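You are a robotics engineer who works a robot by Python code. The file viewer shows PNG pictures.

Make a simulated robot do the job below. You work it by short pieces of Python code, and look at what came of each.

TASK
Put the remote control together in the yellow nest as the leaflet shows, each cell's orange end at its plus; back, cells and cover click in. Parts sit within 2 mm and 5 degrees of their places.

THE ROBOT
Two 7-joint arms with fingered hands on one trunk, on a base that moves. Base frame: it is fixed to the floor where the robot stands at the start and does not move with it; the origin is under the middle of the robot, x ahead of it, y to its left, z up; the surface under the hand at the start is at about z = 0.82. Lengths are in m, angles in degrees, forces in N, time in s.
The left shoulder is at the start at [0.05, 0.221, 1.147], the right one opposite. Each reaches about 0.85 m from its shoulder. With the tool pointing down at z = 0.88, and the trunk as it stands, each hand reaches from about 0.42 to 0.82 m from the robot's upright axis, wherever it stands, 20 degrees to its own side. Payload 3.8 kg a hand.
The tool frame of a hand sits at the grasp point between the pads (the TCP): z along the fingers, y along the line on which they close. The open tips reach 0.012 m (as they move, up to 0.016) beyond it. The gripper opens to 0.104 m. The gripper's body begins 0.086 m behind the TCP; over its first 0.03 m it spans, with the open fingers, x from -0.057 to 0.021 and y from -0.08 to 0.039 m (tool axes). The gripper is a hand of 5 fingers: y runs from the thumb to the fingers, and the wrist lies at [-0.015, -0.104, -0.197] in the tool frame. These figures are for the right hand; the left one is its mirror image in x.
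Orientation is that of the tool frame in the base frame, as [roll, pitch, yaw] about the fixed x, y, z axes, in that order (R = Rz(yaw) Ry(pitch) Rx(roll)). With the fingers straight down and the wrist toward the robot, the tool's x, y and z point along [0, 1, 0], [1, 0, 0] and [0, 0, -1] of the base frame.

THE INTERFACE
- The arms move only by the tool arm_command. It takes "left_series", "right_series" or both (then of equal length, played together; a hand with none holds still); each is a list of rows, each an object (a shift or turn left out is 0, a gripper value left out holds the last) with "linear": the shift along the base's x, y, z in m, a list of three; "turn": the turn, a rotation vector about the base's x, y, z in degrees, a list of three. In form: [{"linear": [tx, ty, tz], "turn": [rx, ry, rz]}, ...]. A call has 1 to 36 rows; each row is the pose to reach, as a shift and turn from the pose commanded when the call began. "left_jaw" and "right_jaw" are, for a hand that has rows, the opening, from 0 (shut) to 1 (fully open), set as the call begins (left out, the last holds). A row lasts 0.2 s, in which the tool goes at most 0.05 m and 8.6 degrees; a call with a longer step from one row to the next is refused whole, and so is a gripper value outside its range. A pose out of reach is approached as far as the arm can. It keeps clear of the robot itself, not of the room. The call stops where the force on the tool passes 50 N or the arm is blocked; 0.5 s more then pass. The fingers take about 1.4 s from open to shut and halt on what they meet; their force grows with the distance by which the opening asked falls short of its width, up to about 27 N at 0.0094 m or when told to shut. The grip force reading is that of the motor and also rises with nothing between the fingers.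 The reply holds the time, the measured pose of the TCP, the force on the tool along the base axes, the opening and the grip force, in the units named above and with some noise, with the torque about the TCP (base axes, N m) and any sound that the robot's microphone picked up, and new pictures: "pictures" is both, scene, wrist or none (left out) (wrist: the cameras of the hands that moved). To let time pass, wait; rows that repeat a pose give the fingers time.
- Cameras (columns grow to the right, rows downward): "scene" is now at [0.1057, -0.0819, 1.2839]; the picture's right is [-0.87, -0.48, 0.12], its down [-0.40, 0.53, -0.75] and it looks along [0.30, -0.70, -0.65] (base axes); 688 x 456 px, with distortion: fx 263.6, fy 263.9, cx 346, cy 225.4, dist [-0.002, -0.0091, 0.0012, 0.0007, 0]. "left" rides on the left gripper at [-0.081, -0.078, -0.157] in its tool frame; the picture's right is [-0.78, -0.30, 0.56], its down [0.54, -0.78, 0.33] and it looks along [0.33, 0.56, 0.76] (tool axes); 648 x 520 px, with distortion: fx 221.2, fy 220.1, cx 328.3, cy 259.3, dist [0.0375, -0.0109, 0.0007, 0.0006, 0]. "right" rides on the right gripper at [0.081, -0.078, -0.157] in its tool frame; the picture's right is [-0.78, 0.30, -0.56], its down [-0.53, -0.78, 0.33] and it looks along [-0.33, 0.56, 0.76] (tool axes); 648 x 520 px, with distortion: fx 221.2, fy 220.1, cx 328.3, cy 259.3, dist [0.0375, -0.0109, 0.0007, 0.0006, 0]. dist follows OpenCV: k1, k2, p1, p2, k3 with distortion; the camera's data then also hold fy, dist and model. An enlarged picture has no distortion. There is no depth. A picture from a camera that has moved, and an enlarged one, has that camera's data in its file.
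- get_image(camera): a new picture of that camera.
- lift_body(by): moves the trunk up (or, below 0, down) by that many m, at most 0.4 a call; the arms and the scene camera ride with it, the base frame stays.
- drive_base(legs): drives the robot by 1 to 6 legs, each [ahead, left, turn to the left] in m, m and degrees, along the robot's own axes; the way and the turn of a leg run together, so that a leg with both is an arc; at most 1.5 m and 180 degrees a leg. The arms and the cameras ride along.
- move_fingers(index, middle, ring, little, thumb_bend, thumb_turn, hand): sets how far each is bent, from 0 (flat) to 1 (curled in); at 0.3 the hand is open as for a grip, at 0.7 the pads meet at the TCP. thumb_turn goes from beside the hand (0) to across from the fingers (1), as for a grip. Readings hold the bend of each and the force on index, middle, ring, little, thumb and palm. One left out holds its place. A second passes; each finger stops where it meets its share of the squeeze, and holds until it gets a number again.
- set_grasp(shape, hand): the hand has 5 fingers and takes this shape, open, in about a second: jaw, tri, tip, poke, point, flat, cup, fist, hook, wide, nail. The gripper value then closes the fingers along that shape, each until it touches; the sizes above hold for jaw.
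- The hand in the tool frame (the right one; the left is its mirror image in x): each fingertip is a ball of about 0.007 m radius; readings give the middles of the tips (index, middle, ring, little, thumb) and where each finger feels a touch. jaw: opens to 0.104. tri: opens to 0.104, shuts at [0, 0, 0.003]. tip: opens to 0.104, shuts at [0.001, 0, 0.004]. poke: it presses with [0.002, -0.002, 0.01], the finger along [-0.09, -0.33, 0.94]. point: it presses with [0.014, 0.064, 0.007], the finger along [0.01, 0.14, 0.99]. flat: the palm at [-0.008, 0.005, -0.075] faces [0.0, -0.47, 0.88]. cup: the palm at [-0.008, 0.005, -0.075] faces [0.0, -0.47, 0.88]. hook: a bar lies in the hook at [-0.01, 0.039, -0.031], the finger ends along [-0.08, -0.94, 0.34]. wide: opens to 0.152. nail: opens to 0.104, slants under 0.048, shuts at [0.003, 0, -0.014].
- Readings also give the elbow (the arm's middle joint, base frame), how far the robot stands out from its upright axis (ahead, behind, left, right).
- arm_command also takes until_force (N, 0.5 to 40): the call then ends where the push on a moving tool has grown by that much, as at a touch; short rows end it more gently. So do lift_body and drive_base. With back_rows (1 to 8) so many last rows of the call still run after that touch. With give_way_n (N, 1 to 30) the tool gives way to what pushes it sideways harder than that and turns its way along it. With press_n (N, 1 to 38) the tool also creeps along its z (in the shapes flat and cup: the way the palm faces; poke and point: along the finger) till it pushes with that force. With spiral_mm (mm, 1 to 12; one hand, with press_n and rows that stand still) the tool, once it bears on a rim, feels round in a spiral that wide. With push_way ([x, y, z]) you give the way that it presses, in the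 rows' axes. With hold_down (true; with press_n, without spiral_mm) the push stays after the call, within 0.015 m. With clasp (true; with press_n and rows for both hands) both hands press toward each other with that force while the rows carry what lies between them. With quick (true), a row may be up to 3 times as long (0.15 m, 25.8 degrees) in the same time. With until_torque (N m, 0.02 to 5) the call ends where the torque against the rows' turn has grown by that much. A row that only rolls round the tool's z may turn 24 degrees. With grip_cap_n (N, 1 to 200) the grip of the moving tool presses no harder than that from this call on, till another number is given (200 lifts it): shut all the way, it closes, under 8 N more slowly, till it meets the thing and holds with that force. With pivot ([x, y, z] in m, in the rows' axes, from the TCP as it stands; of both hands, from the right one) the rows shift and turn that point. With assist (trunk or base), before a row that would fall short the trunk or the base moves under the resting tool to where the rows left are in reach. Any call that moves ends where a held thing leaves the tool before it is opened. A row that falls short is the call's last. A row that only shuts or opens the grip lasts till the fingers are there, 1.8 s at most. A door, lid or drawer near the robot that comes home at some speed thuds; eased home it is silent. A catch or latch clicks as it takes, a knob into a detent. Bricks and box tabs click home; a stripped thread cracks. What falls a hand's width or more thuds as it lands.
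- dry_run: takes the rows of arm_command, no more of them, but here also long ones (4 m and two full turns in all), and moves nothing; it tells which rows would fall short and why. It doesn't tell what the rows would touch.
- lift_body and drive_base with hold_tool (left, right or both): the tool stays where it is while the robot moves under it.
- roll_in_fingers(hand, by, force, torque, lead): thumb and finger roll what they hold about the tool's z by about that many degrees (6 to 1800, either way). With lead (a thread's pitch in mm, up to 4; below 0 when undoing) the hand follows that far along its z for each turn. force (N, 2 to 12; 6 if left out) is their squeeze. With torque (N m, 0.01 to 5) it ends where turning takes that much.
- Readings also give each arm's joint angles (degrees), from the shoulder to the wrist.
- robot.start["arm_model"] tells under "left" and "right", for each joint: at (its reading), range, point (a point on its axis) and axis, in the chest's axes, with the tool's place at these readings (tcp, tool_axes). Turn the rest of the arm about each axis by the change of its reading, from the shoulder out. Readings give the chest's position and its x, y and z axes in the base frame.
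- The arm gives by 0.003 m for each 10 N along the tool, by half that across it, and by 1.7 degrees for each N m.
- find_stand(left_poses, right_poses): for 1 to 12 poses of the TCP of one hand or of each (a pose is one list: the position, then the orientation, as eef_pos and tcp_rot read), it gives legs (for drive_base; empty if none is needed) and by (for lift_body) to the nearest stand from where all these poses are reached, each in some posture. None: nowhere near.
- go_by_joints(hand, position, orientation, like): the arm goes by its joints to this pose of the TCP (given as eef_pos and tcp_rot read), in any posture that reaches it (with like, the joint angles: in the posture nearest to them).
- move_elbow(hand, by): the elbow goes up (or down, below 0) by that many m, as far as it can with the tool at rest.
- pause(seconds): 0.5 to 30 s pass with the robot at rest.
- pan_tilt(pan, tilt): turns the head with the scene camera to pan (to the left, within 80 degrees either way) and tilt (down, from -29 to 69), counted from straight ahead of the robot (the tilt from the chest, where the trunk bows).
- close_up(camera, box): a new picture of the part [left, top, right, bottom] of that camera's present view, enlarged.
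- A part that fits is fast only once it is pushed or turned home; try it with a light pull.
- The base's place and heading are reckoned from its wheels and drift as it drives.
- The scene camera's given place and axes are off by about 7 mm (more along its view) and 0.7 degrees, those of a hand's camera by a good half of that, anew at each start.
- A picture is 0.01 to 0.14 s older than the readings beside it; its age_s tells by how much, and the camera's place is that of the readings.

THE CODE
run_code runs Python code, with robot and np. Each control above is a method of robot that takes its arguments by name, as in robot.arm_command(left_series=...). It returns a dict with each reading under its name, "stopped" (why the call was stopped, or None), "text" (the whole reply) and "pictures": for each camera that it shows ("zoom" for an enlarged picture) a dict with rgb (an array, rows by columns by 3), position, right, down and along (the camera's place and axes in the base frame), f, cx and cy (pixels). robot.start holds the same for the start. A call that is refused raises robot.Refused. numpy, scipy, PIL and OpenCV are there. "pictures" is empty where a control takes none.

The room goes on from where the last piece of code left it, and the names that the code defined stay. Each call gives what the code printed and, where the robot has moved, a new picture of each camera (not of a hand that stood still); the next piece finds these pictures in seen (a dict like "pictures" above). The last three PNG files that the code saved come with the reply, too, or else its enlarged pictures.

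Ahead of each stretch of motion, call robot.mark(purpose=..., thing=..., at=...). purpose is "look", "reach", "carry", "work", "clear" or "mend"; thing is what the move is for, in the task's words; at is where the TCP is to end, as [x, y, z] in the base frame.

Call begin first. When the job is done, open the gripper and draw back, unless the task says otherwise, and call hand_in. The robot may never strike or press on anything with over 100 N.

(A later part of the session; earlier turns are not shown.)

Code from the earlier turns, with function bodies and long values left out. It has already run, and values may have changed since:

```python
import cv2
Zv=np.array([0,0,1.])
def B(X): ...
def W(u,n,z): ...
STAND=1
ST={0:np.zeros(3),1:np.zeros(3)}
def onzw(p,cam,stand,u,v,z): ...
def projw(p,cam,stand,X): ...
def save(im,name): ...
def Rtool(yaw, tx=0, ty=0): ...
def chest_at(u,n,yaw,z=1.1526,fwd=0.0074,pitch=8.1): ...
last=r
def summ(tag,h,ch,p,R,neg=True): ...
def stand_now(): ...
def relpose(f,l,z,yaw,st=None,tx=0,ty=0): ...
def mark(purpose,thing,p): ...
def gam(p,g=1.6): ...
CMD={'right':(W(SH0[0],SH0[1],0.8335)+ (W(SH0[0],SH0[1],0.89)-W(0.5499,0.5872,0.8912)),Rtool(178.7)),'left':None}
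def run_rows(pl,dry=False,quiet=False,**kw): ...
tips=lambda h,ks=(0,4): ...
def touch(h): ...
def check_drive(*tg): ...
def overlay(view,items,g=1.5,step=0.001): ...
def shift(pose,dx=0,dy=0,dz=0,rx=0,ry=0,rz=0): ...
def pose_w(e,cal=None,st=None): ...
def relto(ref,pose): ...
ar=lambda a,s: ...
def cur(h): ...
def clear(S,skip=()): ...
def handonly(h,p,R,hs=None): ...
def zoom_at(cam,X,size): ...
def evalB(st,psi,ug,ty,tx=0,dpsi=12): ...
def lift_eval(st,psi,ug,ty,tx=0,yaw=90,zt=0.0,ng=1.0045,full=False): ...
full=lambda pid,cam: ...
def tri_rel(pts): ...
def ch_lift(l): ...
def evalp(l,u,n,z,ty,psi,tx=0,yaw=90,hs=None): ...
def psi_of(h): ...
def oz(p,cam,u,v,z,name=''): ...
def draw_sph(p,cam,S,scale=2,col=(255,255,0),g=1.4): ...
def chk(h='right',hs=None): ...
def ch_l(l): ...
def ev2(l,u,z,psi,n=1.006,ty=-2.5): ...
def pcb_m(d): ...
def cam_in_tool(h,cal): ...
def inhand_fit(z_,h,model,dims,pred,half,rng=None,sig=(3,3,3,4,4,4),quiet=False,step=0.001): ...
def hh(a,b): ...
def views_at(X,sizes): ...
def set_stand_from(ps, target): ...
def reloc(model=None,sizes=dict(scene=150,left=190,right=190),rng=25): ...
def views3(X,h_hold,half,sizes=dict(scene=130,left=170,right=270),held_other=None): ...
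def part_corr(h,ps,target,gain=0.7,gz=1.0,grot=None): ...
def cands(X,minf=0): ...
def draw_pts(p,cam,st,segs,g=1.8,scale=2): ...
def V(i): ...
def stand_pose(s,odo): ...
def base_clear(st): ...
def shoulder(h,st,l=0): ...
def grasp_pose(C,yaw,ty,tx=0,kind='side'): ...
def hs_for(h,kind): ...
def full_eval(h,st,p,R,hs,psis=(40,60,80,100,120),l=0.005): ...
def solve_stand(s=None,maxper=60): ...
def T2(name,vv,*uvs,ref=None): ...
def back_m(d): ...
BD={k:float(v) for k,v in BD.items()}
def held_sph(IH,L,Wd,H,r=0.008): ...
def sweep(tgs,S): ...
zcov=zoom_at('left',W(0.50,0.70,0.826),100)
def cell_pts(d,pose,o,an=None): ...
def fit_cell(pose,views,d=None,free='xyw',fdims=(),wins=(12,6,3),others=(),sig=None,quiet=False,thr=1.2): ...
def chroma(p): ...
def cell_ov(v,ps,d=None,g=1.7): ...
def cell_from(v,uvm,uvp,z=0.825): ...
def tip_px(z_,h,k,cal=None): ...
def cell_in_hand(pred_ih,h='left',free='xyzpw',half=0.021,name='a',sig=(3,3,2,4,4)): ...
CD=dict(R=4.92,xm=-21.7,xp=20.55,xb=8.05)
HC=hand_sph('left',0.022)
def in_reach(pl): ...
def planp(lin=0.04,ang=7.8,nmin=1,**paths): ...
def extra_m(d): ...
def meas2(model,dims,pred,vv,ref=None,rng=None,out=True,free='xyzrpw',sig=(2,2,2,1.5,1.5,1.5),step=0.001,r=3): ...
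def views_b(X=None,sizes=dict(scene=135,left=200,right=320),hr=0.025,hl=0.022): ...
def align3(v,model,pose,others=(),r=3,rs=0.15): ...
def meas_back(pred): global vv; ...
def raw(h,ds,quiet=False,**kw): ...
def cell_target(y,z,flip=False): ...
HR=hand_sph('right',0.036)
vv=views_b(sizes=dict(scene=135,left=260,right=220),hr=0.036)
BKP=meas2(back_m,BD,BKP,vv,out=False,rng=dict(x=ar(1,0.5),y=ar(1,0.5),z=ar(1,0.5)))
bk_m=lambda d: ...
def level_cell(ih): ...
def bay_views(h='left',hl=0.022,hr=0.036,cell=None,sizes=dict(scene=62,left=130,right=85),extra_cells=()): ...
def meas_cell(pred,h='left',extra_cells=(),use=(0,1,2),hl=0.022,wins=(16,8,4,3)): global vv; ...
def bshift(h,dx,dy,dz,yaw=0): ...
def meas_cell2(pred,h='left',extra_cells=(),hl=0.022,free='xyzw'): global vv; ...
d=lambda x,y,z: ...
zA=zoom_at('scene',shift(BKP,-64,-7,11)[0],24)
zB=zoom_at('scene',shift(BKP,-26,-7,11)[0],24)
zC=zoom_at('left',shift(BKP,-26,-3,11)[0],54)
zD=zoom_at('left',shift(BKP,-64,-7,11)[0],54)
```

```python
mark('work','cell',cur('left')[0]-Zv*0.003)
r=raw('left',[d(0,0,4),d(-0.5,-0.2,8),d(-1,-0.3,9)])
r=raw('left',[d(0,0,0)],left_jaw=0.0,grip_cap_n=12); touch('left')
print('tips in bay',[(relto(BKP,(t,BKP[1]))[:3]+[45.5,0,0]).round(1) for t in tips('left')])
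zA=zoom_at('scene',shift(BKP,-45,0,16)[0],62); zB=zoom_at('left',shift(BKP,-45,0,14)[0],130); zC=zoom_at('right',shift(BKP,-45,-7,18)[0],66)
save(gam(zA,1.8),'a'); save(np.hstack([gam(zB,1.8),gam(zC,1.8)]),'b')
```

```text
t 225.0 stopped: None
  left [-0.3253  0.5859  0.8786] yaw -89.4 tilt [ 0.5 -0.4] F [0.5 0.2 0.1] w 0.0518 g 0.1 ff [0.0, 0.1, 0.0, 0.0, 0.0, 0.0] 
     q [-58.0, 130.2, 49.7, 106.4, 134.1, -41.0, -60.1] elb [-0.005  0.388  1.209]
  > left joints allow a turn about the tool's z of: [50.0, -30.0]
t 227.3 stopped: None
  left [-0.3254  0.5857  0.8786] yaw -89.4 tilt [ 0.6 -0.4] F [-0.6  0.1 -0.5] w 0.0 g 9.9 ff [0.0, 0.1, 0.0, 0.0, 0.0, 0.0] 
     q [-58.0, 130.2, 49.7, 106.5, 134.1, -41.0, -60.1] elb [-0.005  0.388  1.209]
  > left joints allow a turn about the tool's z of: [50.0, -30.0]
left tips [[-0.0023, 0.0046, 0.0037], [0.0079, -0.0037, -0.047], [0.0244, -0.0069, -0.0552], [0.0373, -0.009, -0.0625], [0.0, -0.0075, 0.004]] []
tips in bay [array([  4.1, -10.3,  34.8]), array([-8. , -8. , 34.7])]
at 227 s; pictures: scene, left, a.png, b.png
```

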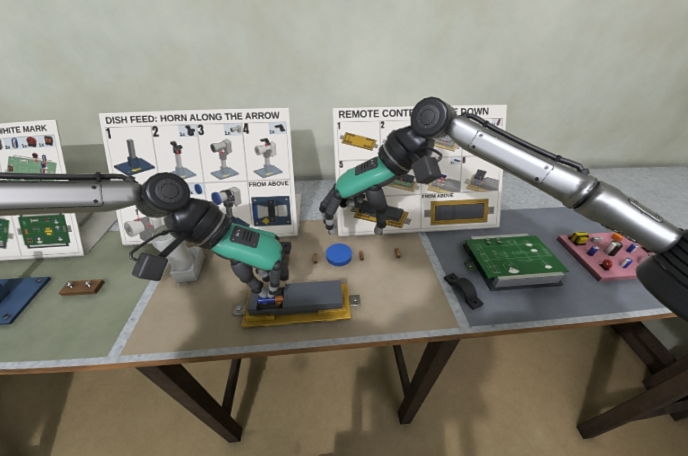

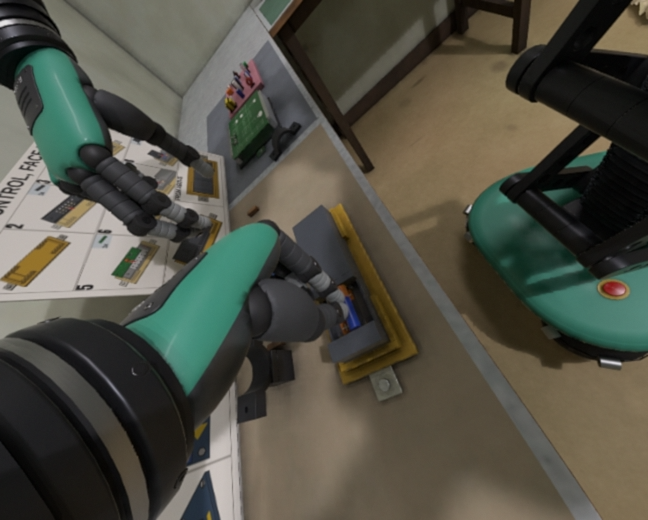

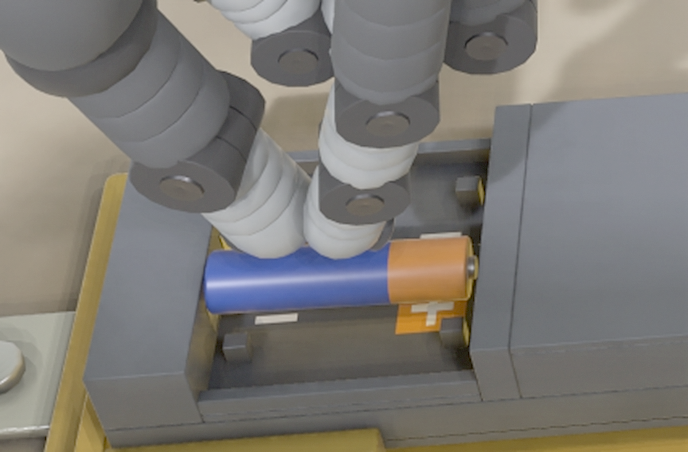

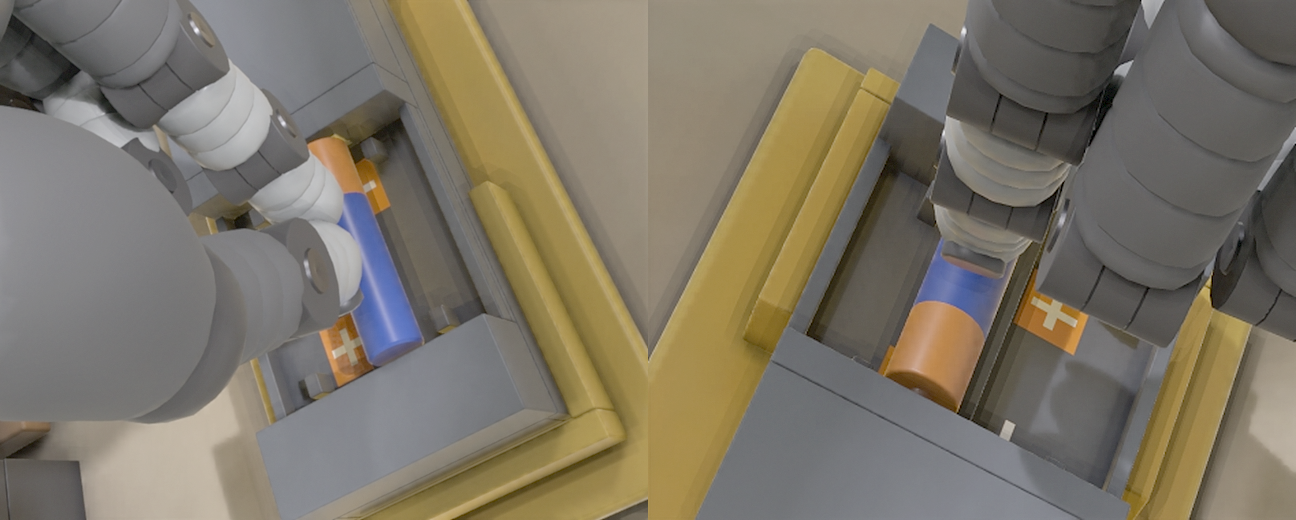

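```python
z0=cur('left')[0][2]
r=raw('left',[d(0,0.5,-2.5),d(0,0.8,-4.5)]+[d(0,0.8,-z) for z in np.arange(5.7,21,1.2)],until_force=12); touch('left'); print('sank',1000*(z0-cur('left')[0][2]),last['left_ft_torque'])
zA=zoom_at('scene',shift(BKP,-45,0,12)[0],62); zB=zoom_at('left',shift(BKP,-45,0,12)[0],130); zC=zoom_at('right',shift(BKP,-45,-7,14)[0],66)
save(gam(zA,1.8),'a'); save(np.hstack([gam(zB,1.8),gam(zC,1.8)]),'b')
```

```text
t 230.7 stopped: stopped in row 14 (left hand): the force on the tool changed by as much as was asked; the commanded pose now lies on the row's line, as far along as the tool got
  left [-0.3255  0.5867  0.868 ] yaw -89.4 tilt [ 0.7 -0.4] F [ 0.3 -0.3  1.7] w 0.0 g 12.4 ff [0.1, 0.0, 0.1, 0.0, 0.0, 0.0] 
     q [-59.5, 130.7, 49.6, 105.8, 133.8, -40.1, -60.7] elb [-0.01   0.395  1.206]
  > left joints allow a turn about the tool's z of: [50.0, -30.0]
  > stopped in row 14 (left hand): the force on the tool changed by as much as was asked; the commanded pose now lies on the row's line, as far along as the tool got
left tips [[-0.0021, 0.0033, 0.0045], [0.0079, -0.0037, -0.047], [0.0252, -0.0073, -0.0568], [0.0362, -0.009, -0.0623], [0.0016, -0.0079, 0.0038]] []
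sank 10.661938327299225 [0.01, -0.01, -0.03]
at 231 s; pictures: scene, left, a.png, b.png
```

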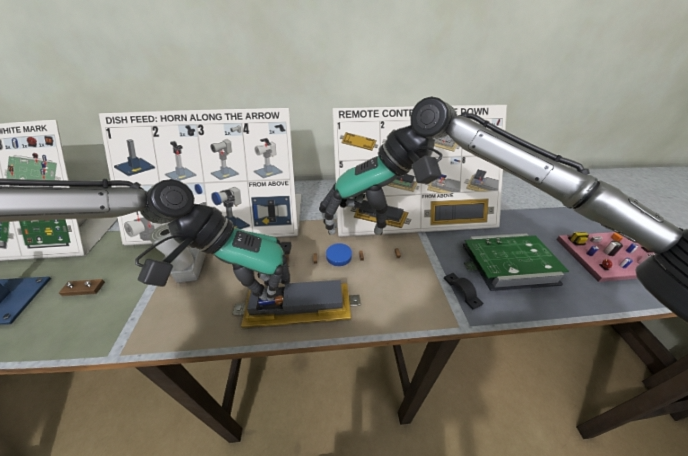

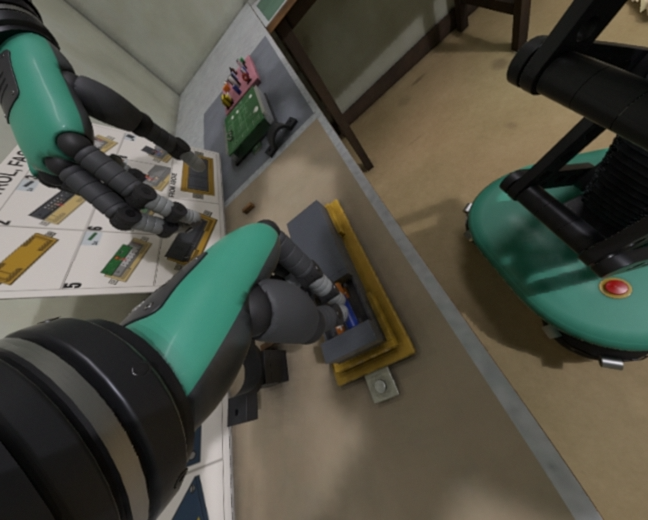

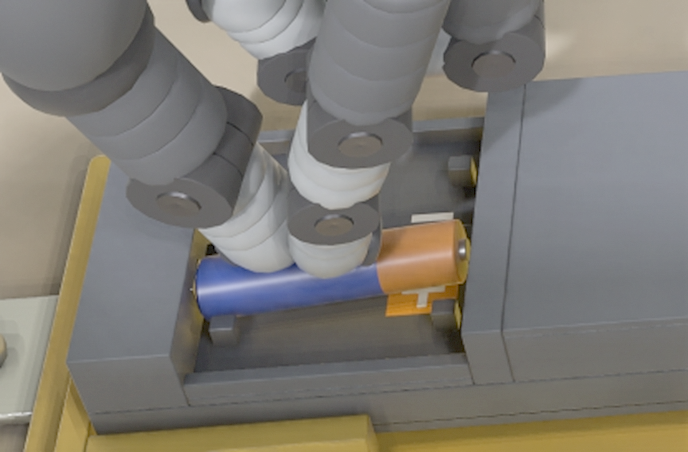

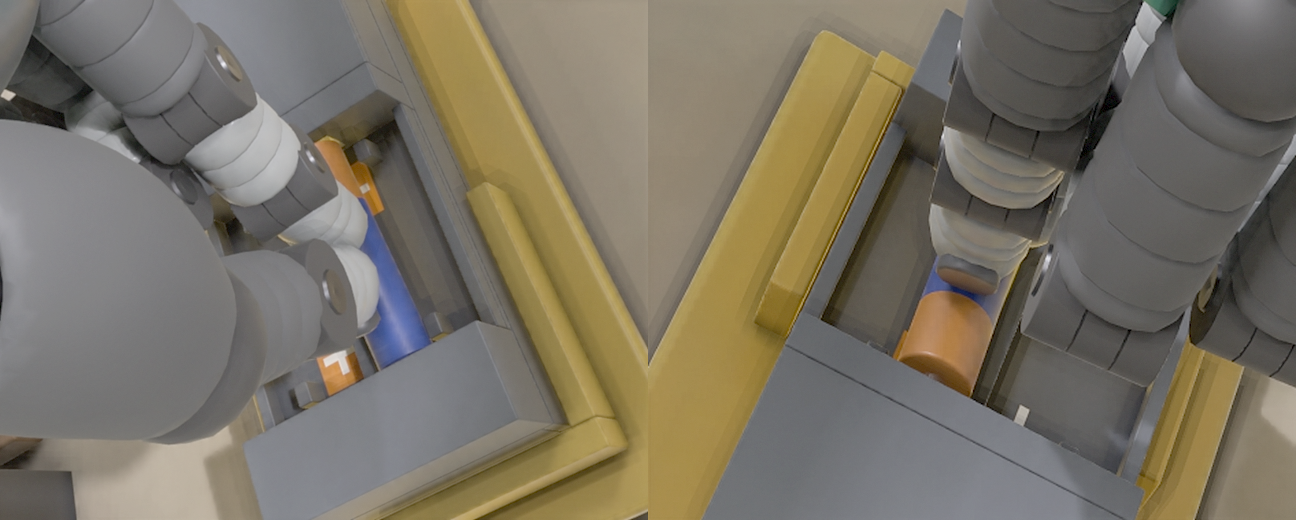

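```python
def cell_rel(x,y,z,up=0,yaw=0,flip=False):
    p=shift(BKP,-45.5+x,y,z); p=shift(p,0,0,0,0,0,yaw+(180 if flip else 0)); return shift(p,0,0,0,0,-up,0)
def meas_cell3(pred,h='left',extra_cells=(),hl=0.0,free='xyzpw',use=(0,1,2),wins=(14,7,4,3),hr=0.036):
    global vv
    vv=bay_views(h,hl=hl,hr=hr,cell=pred,extra_cells=extra_cells); oth=[(BKP,back_m(BD)[1])]
    for v in vv: v[0]['_mask']=v[0]['_hm']
    f=lambda p:np.r_[relto(BKP,p)[:3]+[45.5,0,0],np.degrees(np.arcsin((BKP[1].T@p[1])[2,0])),np.degrees(np.arctan((BKP[1].T@p[1])[1,0]/(BKP[1].T@p[1])[0,0]))].round(2)
    ps,_=fit_cell(pred,[vv[k] for k in use],free=free,wins=wins,others=oth,sig=[3]*len(free))
    print('pred (x from bay middle,y,z,plus end up,yaw)',f(pred),'\nmeas',f(ps),'ends',[(relto(BKP,shift(ps,x))[:3]+[45.5,0,0]).round(1) for x in (-21.7,22)])
    for v,nm in zip(vv,'abc'):
        im=overlay(v,[(back_m(BD),BKP)],g=1.8); X,_,_=cell_pts(CD,ps,pose_w(dict(p=v[0],cam=v[1],stand=v[2]))[1])
        for q in projw(*v,X): cv2.circle(im,(int(round(q[0])),int(round(q[1]))),1,(0,255,0),-1)
        save(im,nm)
    return ps
pc=meas_cell3(cell_rel(0,-6.8,9.3,up=5,yaw=1))
print('tips in bay',[(relto(BKP,(t,BKP[1]))[:3]+[45.5,0,0]).round(1) for t in tips('left')])
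```

```text
cell [-326.   586.5  849. ] yaw -87.62 pitch(x end up) 5.5 roll(y side up) -0.2 {} n 127 inl 0.70 med 0.62
pred (x from bay middle,y,z,plus end up,yaw) [ 0.  -6.8  9.3  5.   1. ] 
meas [ 0.05 -7.22  8.92  5.35  1.85] ends [array([-21.5,  -7.9,   6.9]), array([22. , -6.5, 11. ])]
tips in bay [array([ 2.8, -9.1, 23.4]), array([-8.4, -5.4, 24.2])]
at 233 s; pictures: a.png, b.png, c.png
```

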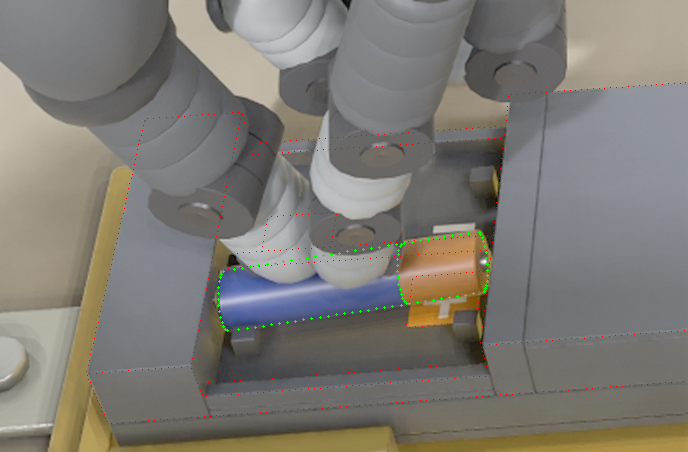

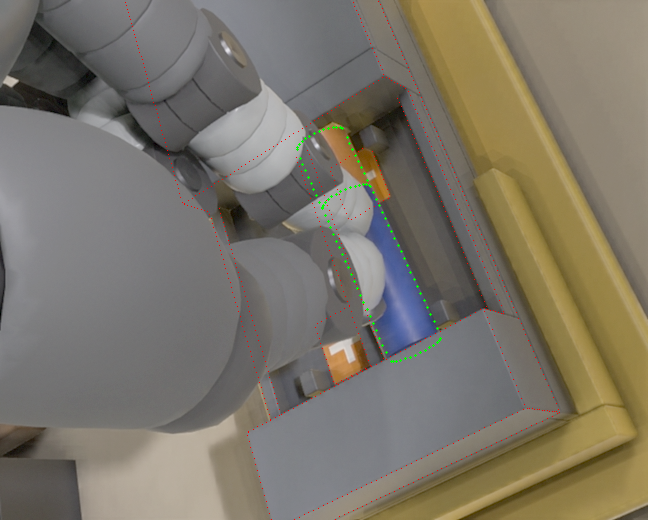

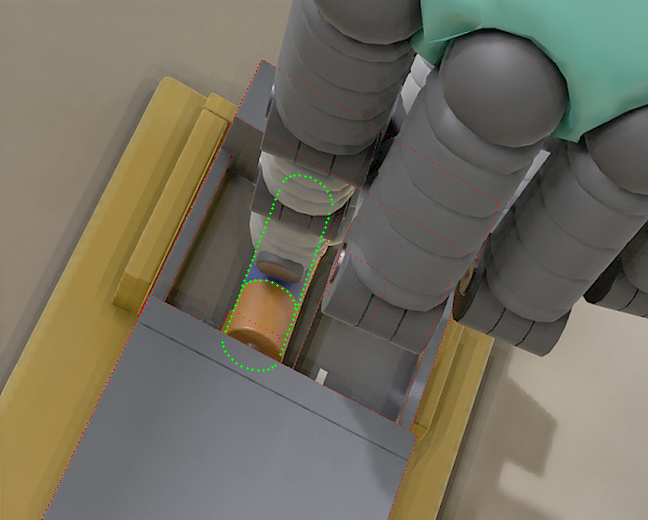

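```python
z0=cur('left')[0][2]
r=raw('left',[d(2,0,2.5),d(7,0.3,3.2),d(9,0.5,2.0)]+[d(9,0.5,-z) for z in np.arange(-0.5,13,1.2)],until_force=16); touch('left'); print('sank',1000*(z0-cur('left')[0][2]),last['left_ft_torque'])
print('tips in bay',[(relto(BKP,(t,BKP[1]))[:3]+[45.5,0,0]).round(1) for t in tips('left')])
zA=zoom_at('scene',shift(BKP,-45,0,12)[0],62); zB=zoom_at('left',shift(BKP,-45,0,12)[0],130); zC=zoom_at('right',shift(BKP,-45,-7,14)[0],66)
save(gam(zA,1.8),'a'); save(np.hstack([gam(zB,1.8),gam(zC,1.8)]),'b')
```

```text
t 237.8 stopped: stopped in row 12 (left hand): the force on the tool changed by as much as was asked; the commanded pose now lies on the row's line, as far along as the tool got
  left [-0.3346  0.5888  0.8669] yaw -89.3 tilt [ 0.3 -0.2] F [2.  1.3 1.4] w 0.0 g 12.2 ff [0.1, 0.1, 0.1, 0.0, 0.0, 0.0] 
     q [-60.2, 131.9, 50.2, 105.5, 133.8, -39.0, -60.0] elb [-0.016  0.399  1.205]
  > left joints allow a turn about the tool's z of: [40.0, -30.0]
  > heard: snap
  > stopped in row 12 (left hand): the force on the tool changed by as much as was asked; the commanded pose now lies on the row's line, as far along as the tool got
left tips [[-0.0021, 0.0033, 0.0045], [0.0079, -0.0037, -0.047], [0.0252, -0.0073, -0.0568], [0.0362, -0.009, -0.0623], [0.0016, -0.0079, 0.0038]] []
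sank 1.1080336541329228 [0.01, -0.01, 0.0]
tips in bay [array([12. , -7.2, 22.3]), array([ 0.8, -3.5, 23. ])]
at 238 s; pictures: scene, left, a.png, b.png
```

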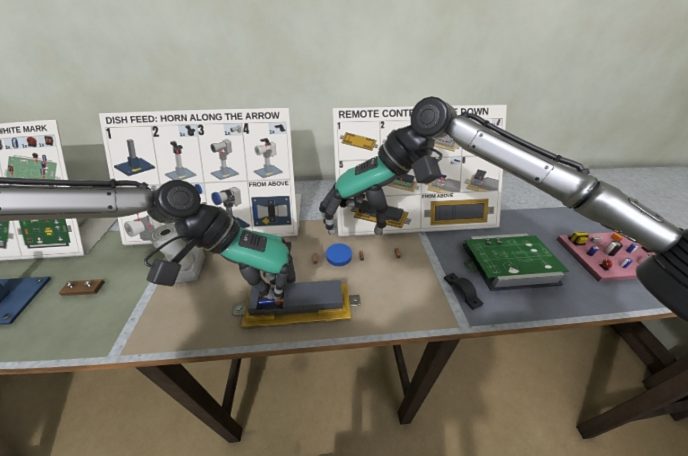

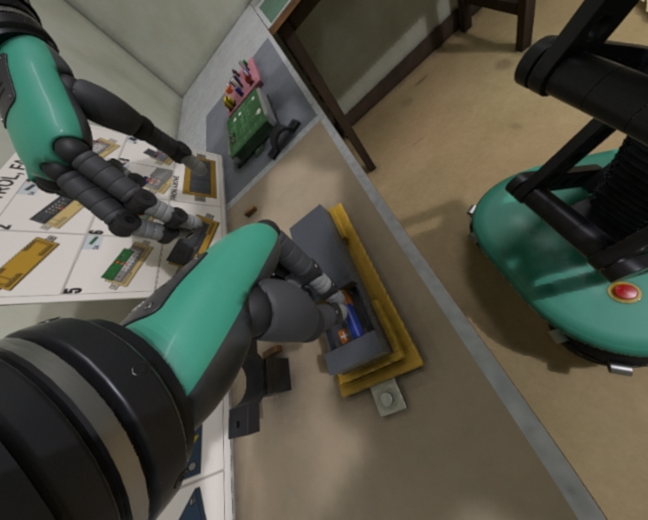

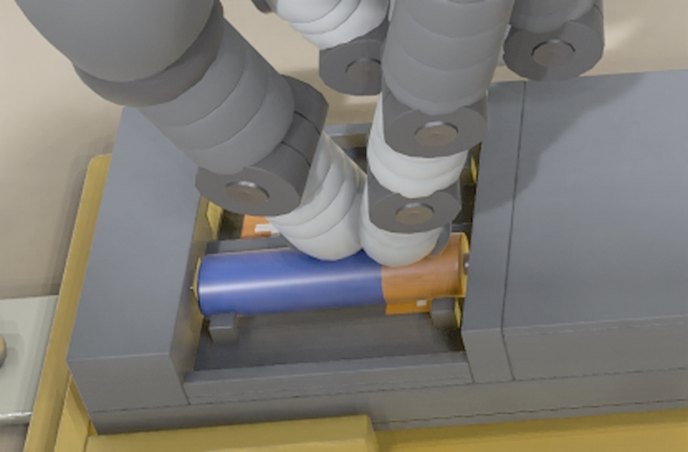

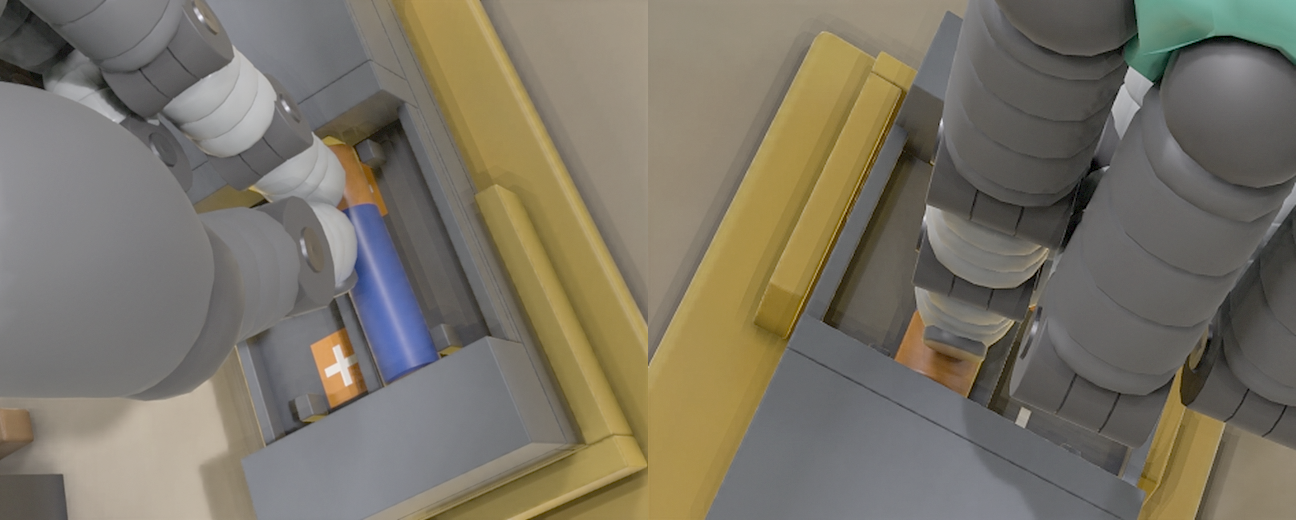

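```python
for nm,uv in (('a',(146,220)),('b',(357,123)),('c',(536,369)),('d',(294,461))): oz(zcov,'left',*uv,0.8285,nm) if False else print(nm,(B(onzw(zcov,'left',7,*uv,0.8285))*1000).round(1))
print(sorted(ST),STAND)
stC=(0.28,0.17,25)
Lc=relpose(0.33,0.42,1.02,-20); Rc=relpose(0.57,-0.03,1.0,105)
b=cur('left'); CMD['left']=b
pl=planp(left=[(b[0]+Zv*0.07,b[1]),(W(-0.22,0.53,1.0),Rtool(-60)),Lc],right=[Rc])
cl=[round(1000*clear(handonly('left',*a,HC),skip=('table',))[0]) for a in pl['left']]; print(cl,[round(1000*hh(handonly('left',*a,HC),handonly('right',*b_,HR))) for a,b_ in zip(pl['left'],pl['right'])])
print(in_reach(pl)); check_drive((0.0,0.10,10),stC); summ('cover','right',chest_at(*stC),(0.50,0.70,0.832),Rtool(132))
```

```text
a [504.9 731.2 828.5]
b [472.3 701.3 828.5]
c [506.2 664.7 828.5]
d [538.6 694.7 828.5]
[0, 1, 2, 3, 4, 5, 6, 7, 8, 9] 9
[123, 128, 126, 113, 109, 111, 119, 131, 141, 154, 171, 182] [69, 72, 97, 136, 168, 202, 239, 278, 319, 361, 393, 410]
True
(0.0, 0.1, 10) clear 0.159
(0.28, 0.17, 25) clear 0.089
cover psi -30 120 best 90 [ 87.  15. -92.  47. 123. -72. -84.] m 38.0 elbow [0.18 0.58 1.09]
at 240 s; pictures: scene
```

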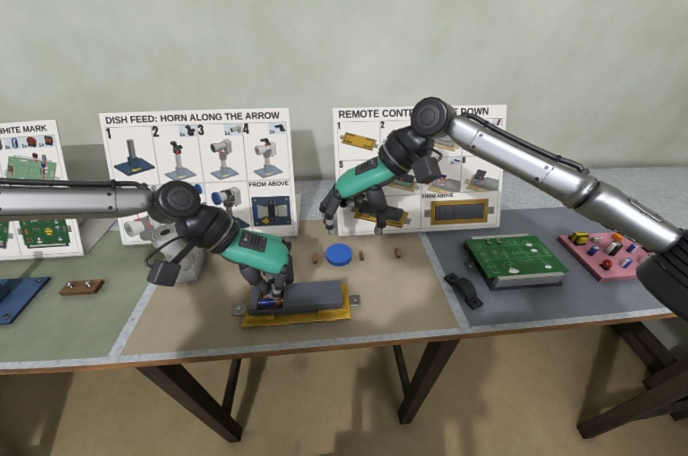

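```python
mark('clear','cell',Lc[0])
pl0=planp(left=[(b[0]+Zv*0.07,b[1]),(W(-0.22,0.53,1.0),Rtool(-60)),Lc],right=[relpose(0.56,-0.03,1.0,108)])
if in_reach(pl0):
    r=run_rows(pl0,left_jaw=0.1)
    vv=views_b(sizes=dict(scene=135,left=130,right=220),hr=0.036,hl=0.006); BKP=meas2(back_m,BD,BKP,[vv[0],vv[2]],out=False,rng=dict(x=ar(1,0.5),y=ar(1,0.5)),free='xyw')
    CELL1=meas_cell3(cell_rel(0,-7.15,7.0),hl=0.006,use=(0,2))
```

```text
t 242.8 stopped: None
  left [-0.0193  0.4728  1.0187] yaw -21.6 tilt [ 0.1 -0.1] F [-0.6 -0.5  0.1] w 0.0105 g 0.0 ff [0.0, 0.1, 0.0, 0.1, 0.0, 0.0] 
     q [-21.0, 53.1, 64.9, 129.5, 87.7, -95.2, -9.9] elb [0.039 0.131 1.003]
  right [-0.4764  0.6877  0.9985] yaw 106.3 tilt [-0.   0.2] F [ 0.7  0.1 -0.3] w 0.0708 g 0.0 ff [0.0, 0.0, 0.0, 0.1, 0.1, 0.0] 
     q [89.8, 19.5, -64.2, 60.7, 106.2, -91.8, -65.6] elb [-0.735  0.455  1.116]
  > left joints allow a turn about the tool's z of: [170.0, -80.0]
  > right joints allow a turn about the tool's z of: [220.0, -30.0]
fit [-371.3  594.3  840.2] yaw -89.40 pitch(x end up) 0.2 roll(y side up) -0.1 {} n 1995 inl 0.88 med 0.38
pred [-0.08 -0.72 12.33 -0.11 -0.15 -0.09] 
meas [-0.19 -0.5  12.33 -0.11 -0.15 -0.01]
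   w/o scene [-0.35 -0.26 12.33 -0.11 -0.15  0.12]  align [ 0.07 -1.48  1.45  0.    0.   -0.03]
   w/o right [-0.12 -0.58 12.33 -0.11 -0.15 -0.01]  align [ 0.67 -0.23  0.65  0.    0.    0.09]
cell [-325.9  586.6  847.4] yaw -87.76 pitch(x end up) 0.1 roll(y side up) -0.1 {} n 208 inl 0.74 med 0.52
pred (x from bay middle,y,z,plus end up,yaw) [ 0.   -7.15  7.    0.    0.  ] 
meas [ 0.08 -7.32  7.3  -0.01  1.64] ends [array([-21.6,  -7.9,   7.3]), array([22.1, -6.7,  7.3])]
at 243 s; pictures: scene, right, left, a.png, b.png, c.png
```

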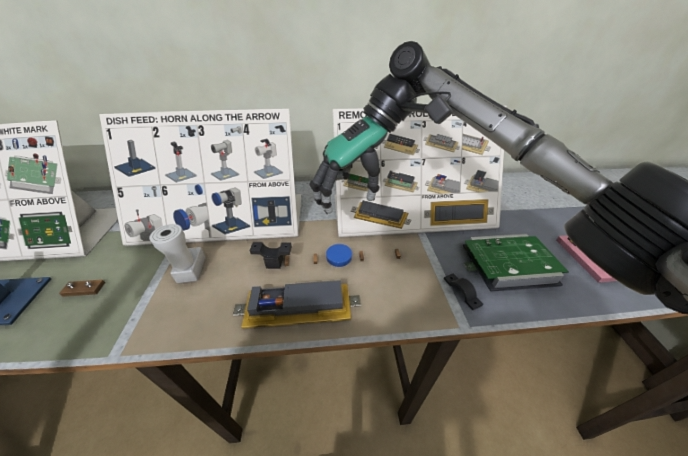

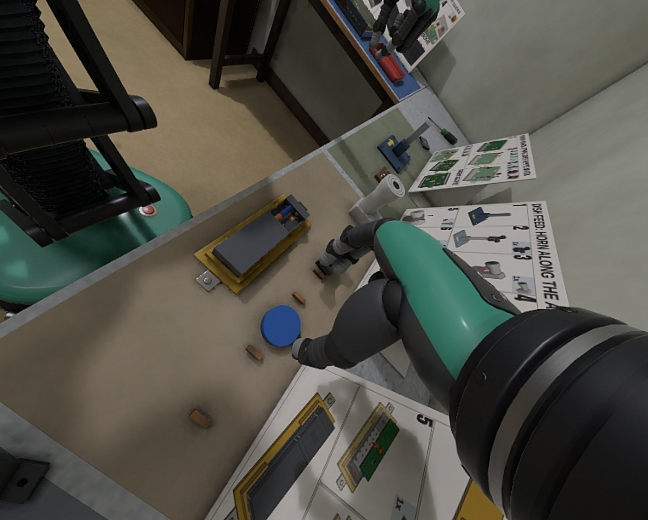

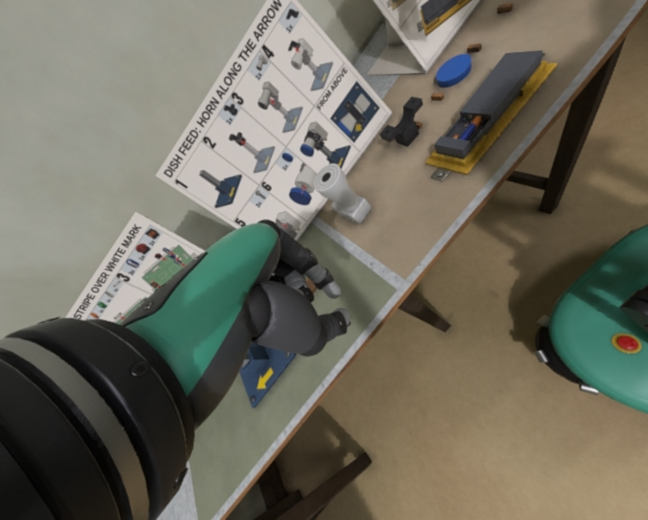

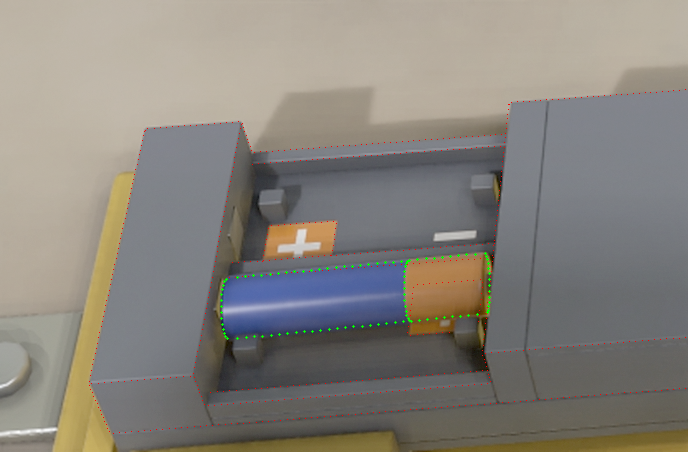

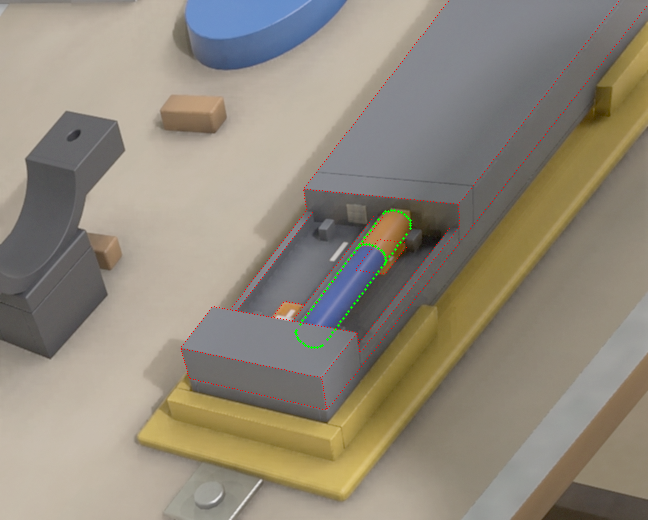

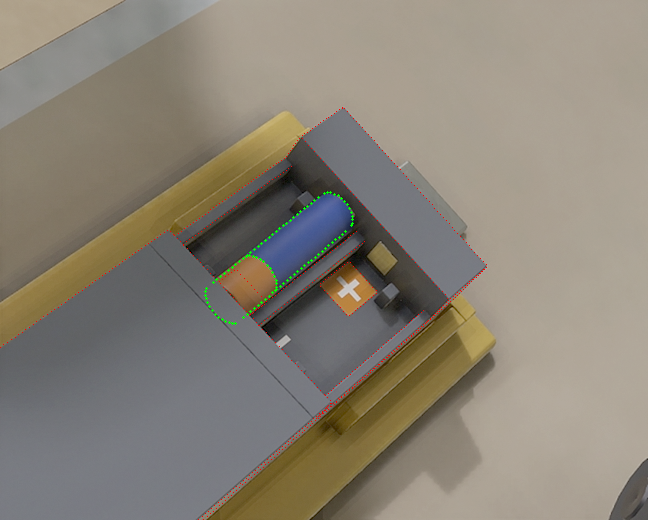

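```python
import inspect, time
print(stand_now()); print([ (h,B(cur(h)[0]).round(4)) for h in ('left','right')])
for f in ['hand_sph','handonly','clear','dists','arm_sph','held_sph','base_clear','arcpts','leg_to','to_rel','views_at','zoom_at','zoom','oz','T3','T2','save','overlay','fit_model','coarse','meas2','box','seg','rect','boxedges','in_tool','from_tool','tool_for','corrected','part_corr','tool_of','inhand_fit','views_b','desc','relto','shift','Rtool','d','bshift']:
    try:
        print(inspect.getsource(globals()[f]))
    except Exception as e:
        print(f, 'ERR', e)
print({k:v for k,v in ST.items()})
```

```text
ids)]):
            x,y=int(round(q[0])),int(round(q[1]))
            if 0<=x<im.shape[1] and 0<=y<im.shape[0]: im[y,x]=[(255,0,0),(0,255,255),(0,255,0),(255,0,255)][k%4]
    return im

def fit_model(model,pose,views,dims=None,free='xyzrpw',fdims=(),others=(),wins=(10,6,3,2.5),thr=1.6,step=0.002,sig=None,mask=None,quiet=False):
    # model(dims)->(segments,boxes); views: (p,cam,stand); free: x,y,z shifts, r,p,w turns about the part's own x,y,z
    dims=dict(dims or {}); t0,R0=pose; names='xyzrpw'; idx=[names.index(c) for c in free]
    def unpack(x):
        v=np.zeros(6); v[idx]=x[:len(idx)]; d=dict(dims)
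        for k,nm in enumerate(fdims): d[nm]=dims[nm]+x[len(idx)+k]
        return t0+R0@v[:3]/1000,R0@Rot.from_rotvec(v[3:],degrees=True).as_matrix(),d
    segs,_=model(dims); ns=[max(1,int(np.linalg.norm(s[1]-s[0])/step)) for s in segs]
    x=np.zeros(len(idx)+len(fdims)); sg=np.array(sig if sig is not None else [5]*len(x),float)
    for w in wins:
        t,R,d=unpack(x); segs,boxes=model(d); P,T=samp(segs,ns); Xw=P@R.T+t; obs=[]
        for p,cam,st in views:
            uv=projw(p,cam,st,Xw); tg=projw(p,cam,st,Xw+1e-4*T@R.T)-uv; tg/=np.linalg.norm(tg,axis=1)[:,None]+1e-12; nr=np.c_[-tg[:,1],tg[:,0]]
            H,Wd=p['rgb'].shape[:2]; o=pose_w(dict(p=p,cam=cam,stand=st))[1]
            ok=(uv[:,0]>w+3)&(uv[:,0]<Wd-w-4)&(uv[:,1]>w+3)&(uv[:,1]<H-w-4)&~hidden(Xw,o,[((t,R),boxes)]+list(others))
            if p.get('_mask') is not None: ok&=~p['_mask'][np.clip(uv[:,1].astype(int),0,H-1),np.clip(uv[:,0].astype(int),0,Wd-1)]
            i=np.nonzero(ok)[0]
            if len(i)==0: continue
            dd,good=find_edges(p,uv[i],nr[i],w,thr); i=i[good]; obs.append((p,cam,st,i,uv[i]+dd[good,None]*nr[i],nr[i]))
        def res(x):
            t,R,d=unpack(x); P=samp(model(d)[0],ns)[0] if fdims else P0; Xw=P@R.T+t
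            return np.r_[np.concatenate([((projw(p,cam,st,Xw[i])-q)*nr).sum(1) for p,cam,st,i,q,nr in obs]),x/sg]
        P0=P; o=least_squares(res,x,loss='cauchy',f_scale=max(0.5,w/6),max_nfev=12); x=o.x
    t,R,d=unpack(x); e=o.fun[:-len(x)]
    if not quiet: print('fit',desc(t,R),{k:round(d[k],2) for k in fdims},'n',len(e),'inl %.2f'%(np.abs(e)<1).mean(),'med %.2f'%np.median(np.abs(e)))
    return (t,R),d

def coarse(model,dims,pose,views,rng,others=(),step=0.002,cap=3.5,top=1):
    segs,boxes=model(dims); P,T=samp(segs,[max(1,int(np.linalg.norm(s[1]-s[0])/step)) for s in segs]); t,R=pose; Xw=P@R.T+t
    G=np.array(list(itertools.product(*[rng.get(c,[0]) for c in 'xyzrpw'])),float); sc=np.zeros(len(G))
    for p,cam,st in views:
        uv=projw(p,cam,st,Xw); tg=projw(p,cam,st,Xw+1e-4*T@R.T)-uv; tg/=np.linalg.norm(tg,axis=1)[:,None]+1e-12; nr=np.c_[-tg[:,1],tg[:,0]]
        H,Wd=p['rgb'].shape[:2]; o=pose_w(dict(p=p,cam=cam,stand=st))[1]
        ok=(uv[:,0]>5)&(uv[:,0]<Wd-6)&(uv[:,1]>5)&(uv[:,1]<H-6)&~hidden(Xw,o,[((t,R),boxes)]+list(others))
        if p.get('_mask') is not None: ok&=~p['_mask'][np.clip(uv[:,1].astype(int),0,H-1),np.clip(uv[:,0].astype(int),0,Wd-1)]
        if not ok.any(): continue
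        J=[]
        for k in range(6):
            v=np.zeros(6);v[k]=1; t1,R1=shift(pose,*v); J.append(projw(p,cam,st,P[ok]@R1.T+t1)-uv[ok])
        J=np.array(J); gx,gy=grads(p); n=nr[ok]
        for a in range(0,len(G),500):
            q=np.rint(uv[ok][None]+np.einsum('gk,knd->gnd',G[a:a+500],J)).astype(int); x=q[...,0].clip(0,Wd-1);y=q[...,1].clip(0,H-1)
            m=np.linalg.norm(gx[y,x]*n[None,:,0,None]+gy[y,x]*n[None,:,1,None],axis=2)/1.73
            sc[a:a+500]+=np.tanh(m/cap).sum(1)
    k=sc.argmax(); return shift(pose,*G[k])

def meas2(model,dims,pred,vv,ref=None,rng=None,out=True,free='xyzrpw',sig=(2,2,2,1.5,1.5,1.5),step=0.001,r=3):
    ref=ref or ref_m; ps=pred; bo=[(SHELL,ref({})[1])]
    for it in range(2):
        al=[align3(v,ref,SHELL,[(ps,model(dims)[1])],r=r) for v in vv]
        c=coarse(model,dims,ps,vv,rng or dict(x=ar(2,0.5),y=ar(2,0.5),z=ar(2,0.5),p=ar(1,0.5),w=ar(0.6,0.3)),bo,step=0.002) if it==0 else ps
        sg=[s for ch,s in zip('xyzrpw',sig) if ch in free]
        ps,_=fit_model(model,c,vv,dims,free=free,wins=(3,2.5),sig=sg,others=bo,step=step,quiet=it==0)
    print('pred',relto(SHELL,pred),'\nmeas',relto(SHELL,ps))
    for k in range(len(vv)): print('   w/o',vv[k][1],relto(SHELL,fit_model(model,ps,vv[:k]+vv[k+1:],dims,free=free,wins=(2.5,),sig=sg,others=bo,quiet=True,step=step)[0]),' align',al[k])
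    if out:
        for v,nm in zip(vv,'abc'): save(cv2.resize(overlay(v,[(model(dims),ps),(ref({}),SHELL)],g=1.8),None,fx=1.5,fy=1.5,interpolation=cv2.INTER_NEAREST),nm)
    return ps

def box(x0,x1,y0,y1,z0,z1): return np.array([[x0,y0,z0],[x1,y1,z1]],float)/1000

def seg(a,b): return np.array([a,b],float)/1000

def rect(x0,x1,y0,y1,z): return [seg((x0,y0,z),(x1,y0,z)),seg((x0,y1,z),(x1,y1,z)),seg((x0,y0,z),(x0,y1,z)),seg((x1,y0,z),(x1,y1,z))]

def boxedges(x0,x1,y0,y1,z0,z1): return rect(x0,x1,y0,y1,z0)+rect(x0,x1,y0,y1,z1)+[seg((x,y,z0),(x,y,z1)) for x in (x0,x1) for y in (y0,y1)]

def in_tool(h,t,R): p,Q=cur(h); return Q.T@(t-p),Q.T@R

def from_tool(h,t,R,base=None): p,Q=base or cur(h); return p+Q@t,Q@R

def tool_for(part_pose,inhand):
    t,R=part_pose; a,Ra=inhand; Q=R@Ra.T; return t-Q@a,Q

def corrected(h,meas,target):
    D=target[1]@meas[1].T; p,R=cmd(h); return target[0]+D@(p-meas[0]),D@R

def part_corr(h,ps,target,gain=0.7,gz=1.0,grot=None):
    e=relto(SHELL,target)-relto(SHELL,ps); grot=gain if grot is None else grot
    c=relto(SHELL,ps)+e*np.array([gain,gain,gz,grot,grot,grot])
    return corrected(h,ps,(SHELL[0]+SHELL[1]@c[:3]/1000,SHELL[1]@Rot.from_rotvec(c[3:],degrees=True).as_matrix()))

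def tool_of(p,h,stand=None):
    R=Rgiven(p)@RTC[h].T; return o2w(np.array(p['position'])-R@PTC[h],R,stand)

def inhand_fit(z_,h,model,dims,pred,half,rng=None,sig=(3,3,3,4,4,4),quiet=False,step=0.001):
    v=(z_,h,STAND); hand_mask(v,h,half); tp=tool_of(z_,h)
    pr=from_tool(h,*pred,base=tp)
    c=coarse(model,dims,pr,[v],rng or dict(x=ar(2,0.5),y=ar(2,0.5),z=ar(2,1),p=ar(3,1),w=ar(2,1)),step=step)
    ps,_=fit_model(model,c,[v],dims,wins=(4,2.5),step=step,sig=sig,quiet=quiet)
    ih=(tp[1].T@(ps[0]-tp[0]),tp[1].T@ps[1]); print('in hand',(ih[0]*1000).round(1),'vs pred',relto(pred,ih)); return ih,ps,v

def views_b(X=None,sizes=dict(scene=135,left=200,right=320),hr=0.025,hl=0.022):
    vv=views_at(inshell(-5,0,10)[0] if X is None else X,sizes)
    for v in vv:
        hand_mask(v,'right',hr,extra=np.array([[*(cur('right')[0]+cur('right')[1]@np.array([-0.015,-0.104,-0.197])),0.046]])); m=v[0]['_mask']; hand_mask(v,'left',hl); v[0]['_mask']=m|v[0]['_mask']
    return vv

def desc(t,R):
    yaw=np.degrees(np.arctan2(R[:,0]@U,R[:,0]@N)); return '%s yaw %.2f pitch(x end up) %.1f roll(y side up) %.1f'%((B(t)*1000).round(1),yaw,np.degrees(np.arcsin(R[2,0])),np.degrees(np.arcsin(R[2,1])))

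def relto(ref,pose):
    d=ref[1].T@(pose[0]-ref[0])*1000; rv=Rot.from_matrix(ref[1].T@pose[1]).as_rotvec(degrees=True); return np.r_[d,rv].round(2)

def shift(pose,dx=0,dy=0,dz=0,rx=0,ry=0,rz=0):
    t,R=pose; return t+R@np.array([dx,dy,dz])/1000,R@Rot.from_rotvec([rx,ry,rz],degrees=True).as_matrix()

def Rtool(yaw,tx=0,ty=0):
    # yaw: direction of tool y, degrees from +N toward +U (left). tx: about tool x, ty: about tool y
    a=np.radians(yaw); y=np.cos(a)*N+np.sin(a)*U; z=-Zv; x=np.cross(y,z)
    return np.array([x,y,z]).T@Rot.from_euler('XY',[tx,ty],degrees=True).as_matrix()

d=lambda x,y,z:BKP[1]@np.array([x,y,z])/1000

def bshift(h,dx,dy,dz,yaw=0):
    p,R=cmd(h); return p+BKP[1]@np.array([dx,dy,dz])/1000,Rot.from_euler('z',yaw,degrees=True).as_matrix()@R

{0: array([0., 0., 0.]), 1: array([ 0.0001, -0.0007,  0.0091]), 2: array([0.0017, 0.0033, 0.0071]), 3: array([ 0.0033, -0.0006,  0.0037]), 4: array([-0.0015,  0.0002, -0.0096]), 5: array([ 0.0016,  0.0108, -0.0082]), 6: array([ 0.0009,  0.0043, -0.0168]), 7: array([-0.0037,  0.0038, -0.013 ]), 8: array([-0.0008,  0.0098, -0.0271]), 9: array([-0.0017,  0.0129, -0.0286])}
at 243 s; pictures: none, as the robot has not moved
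```

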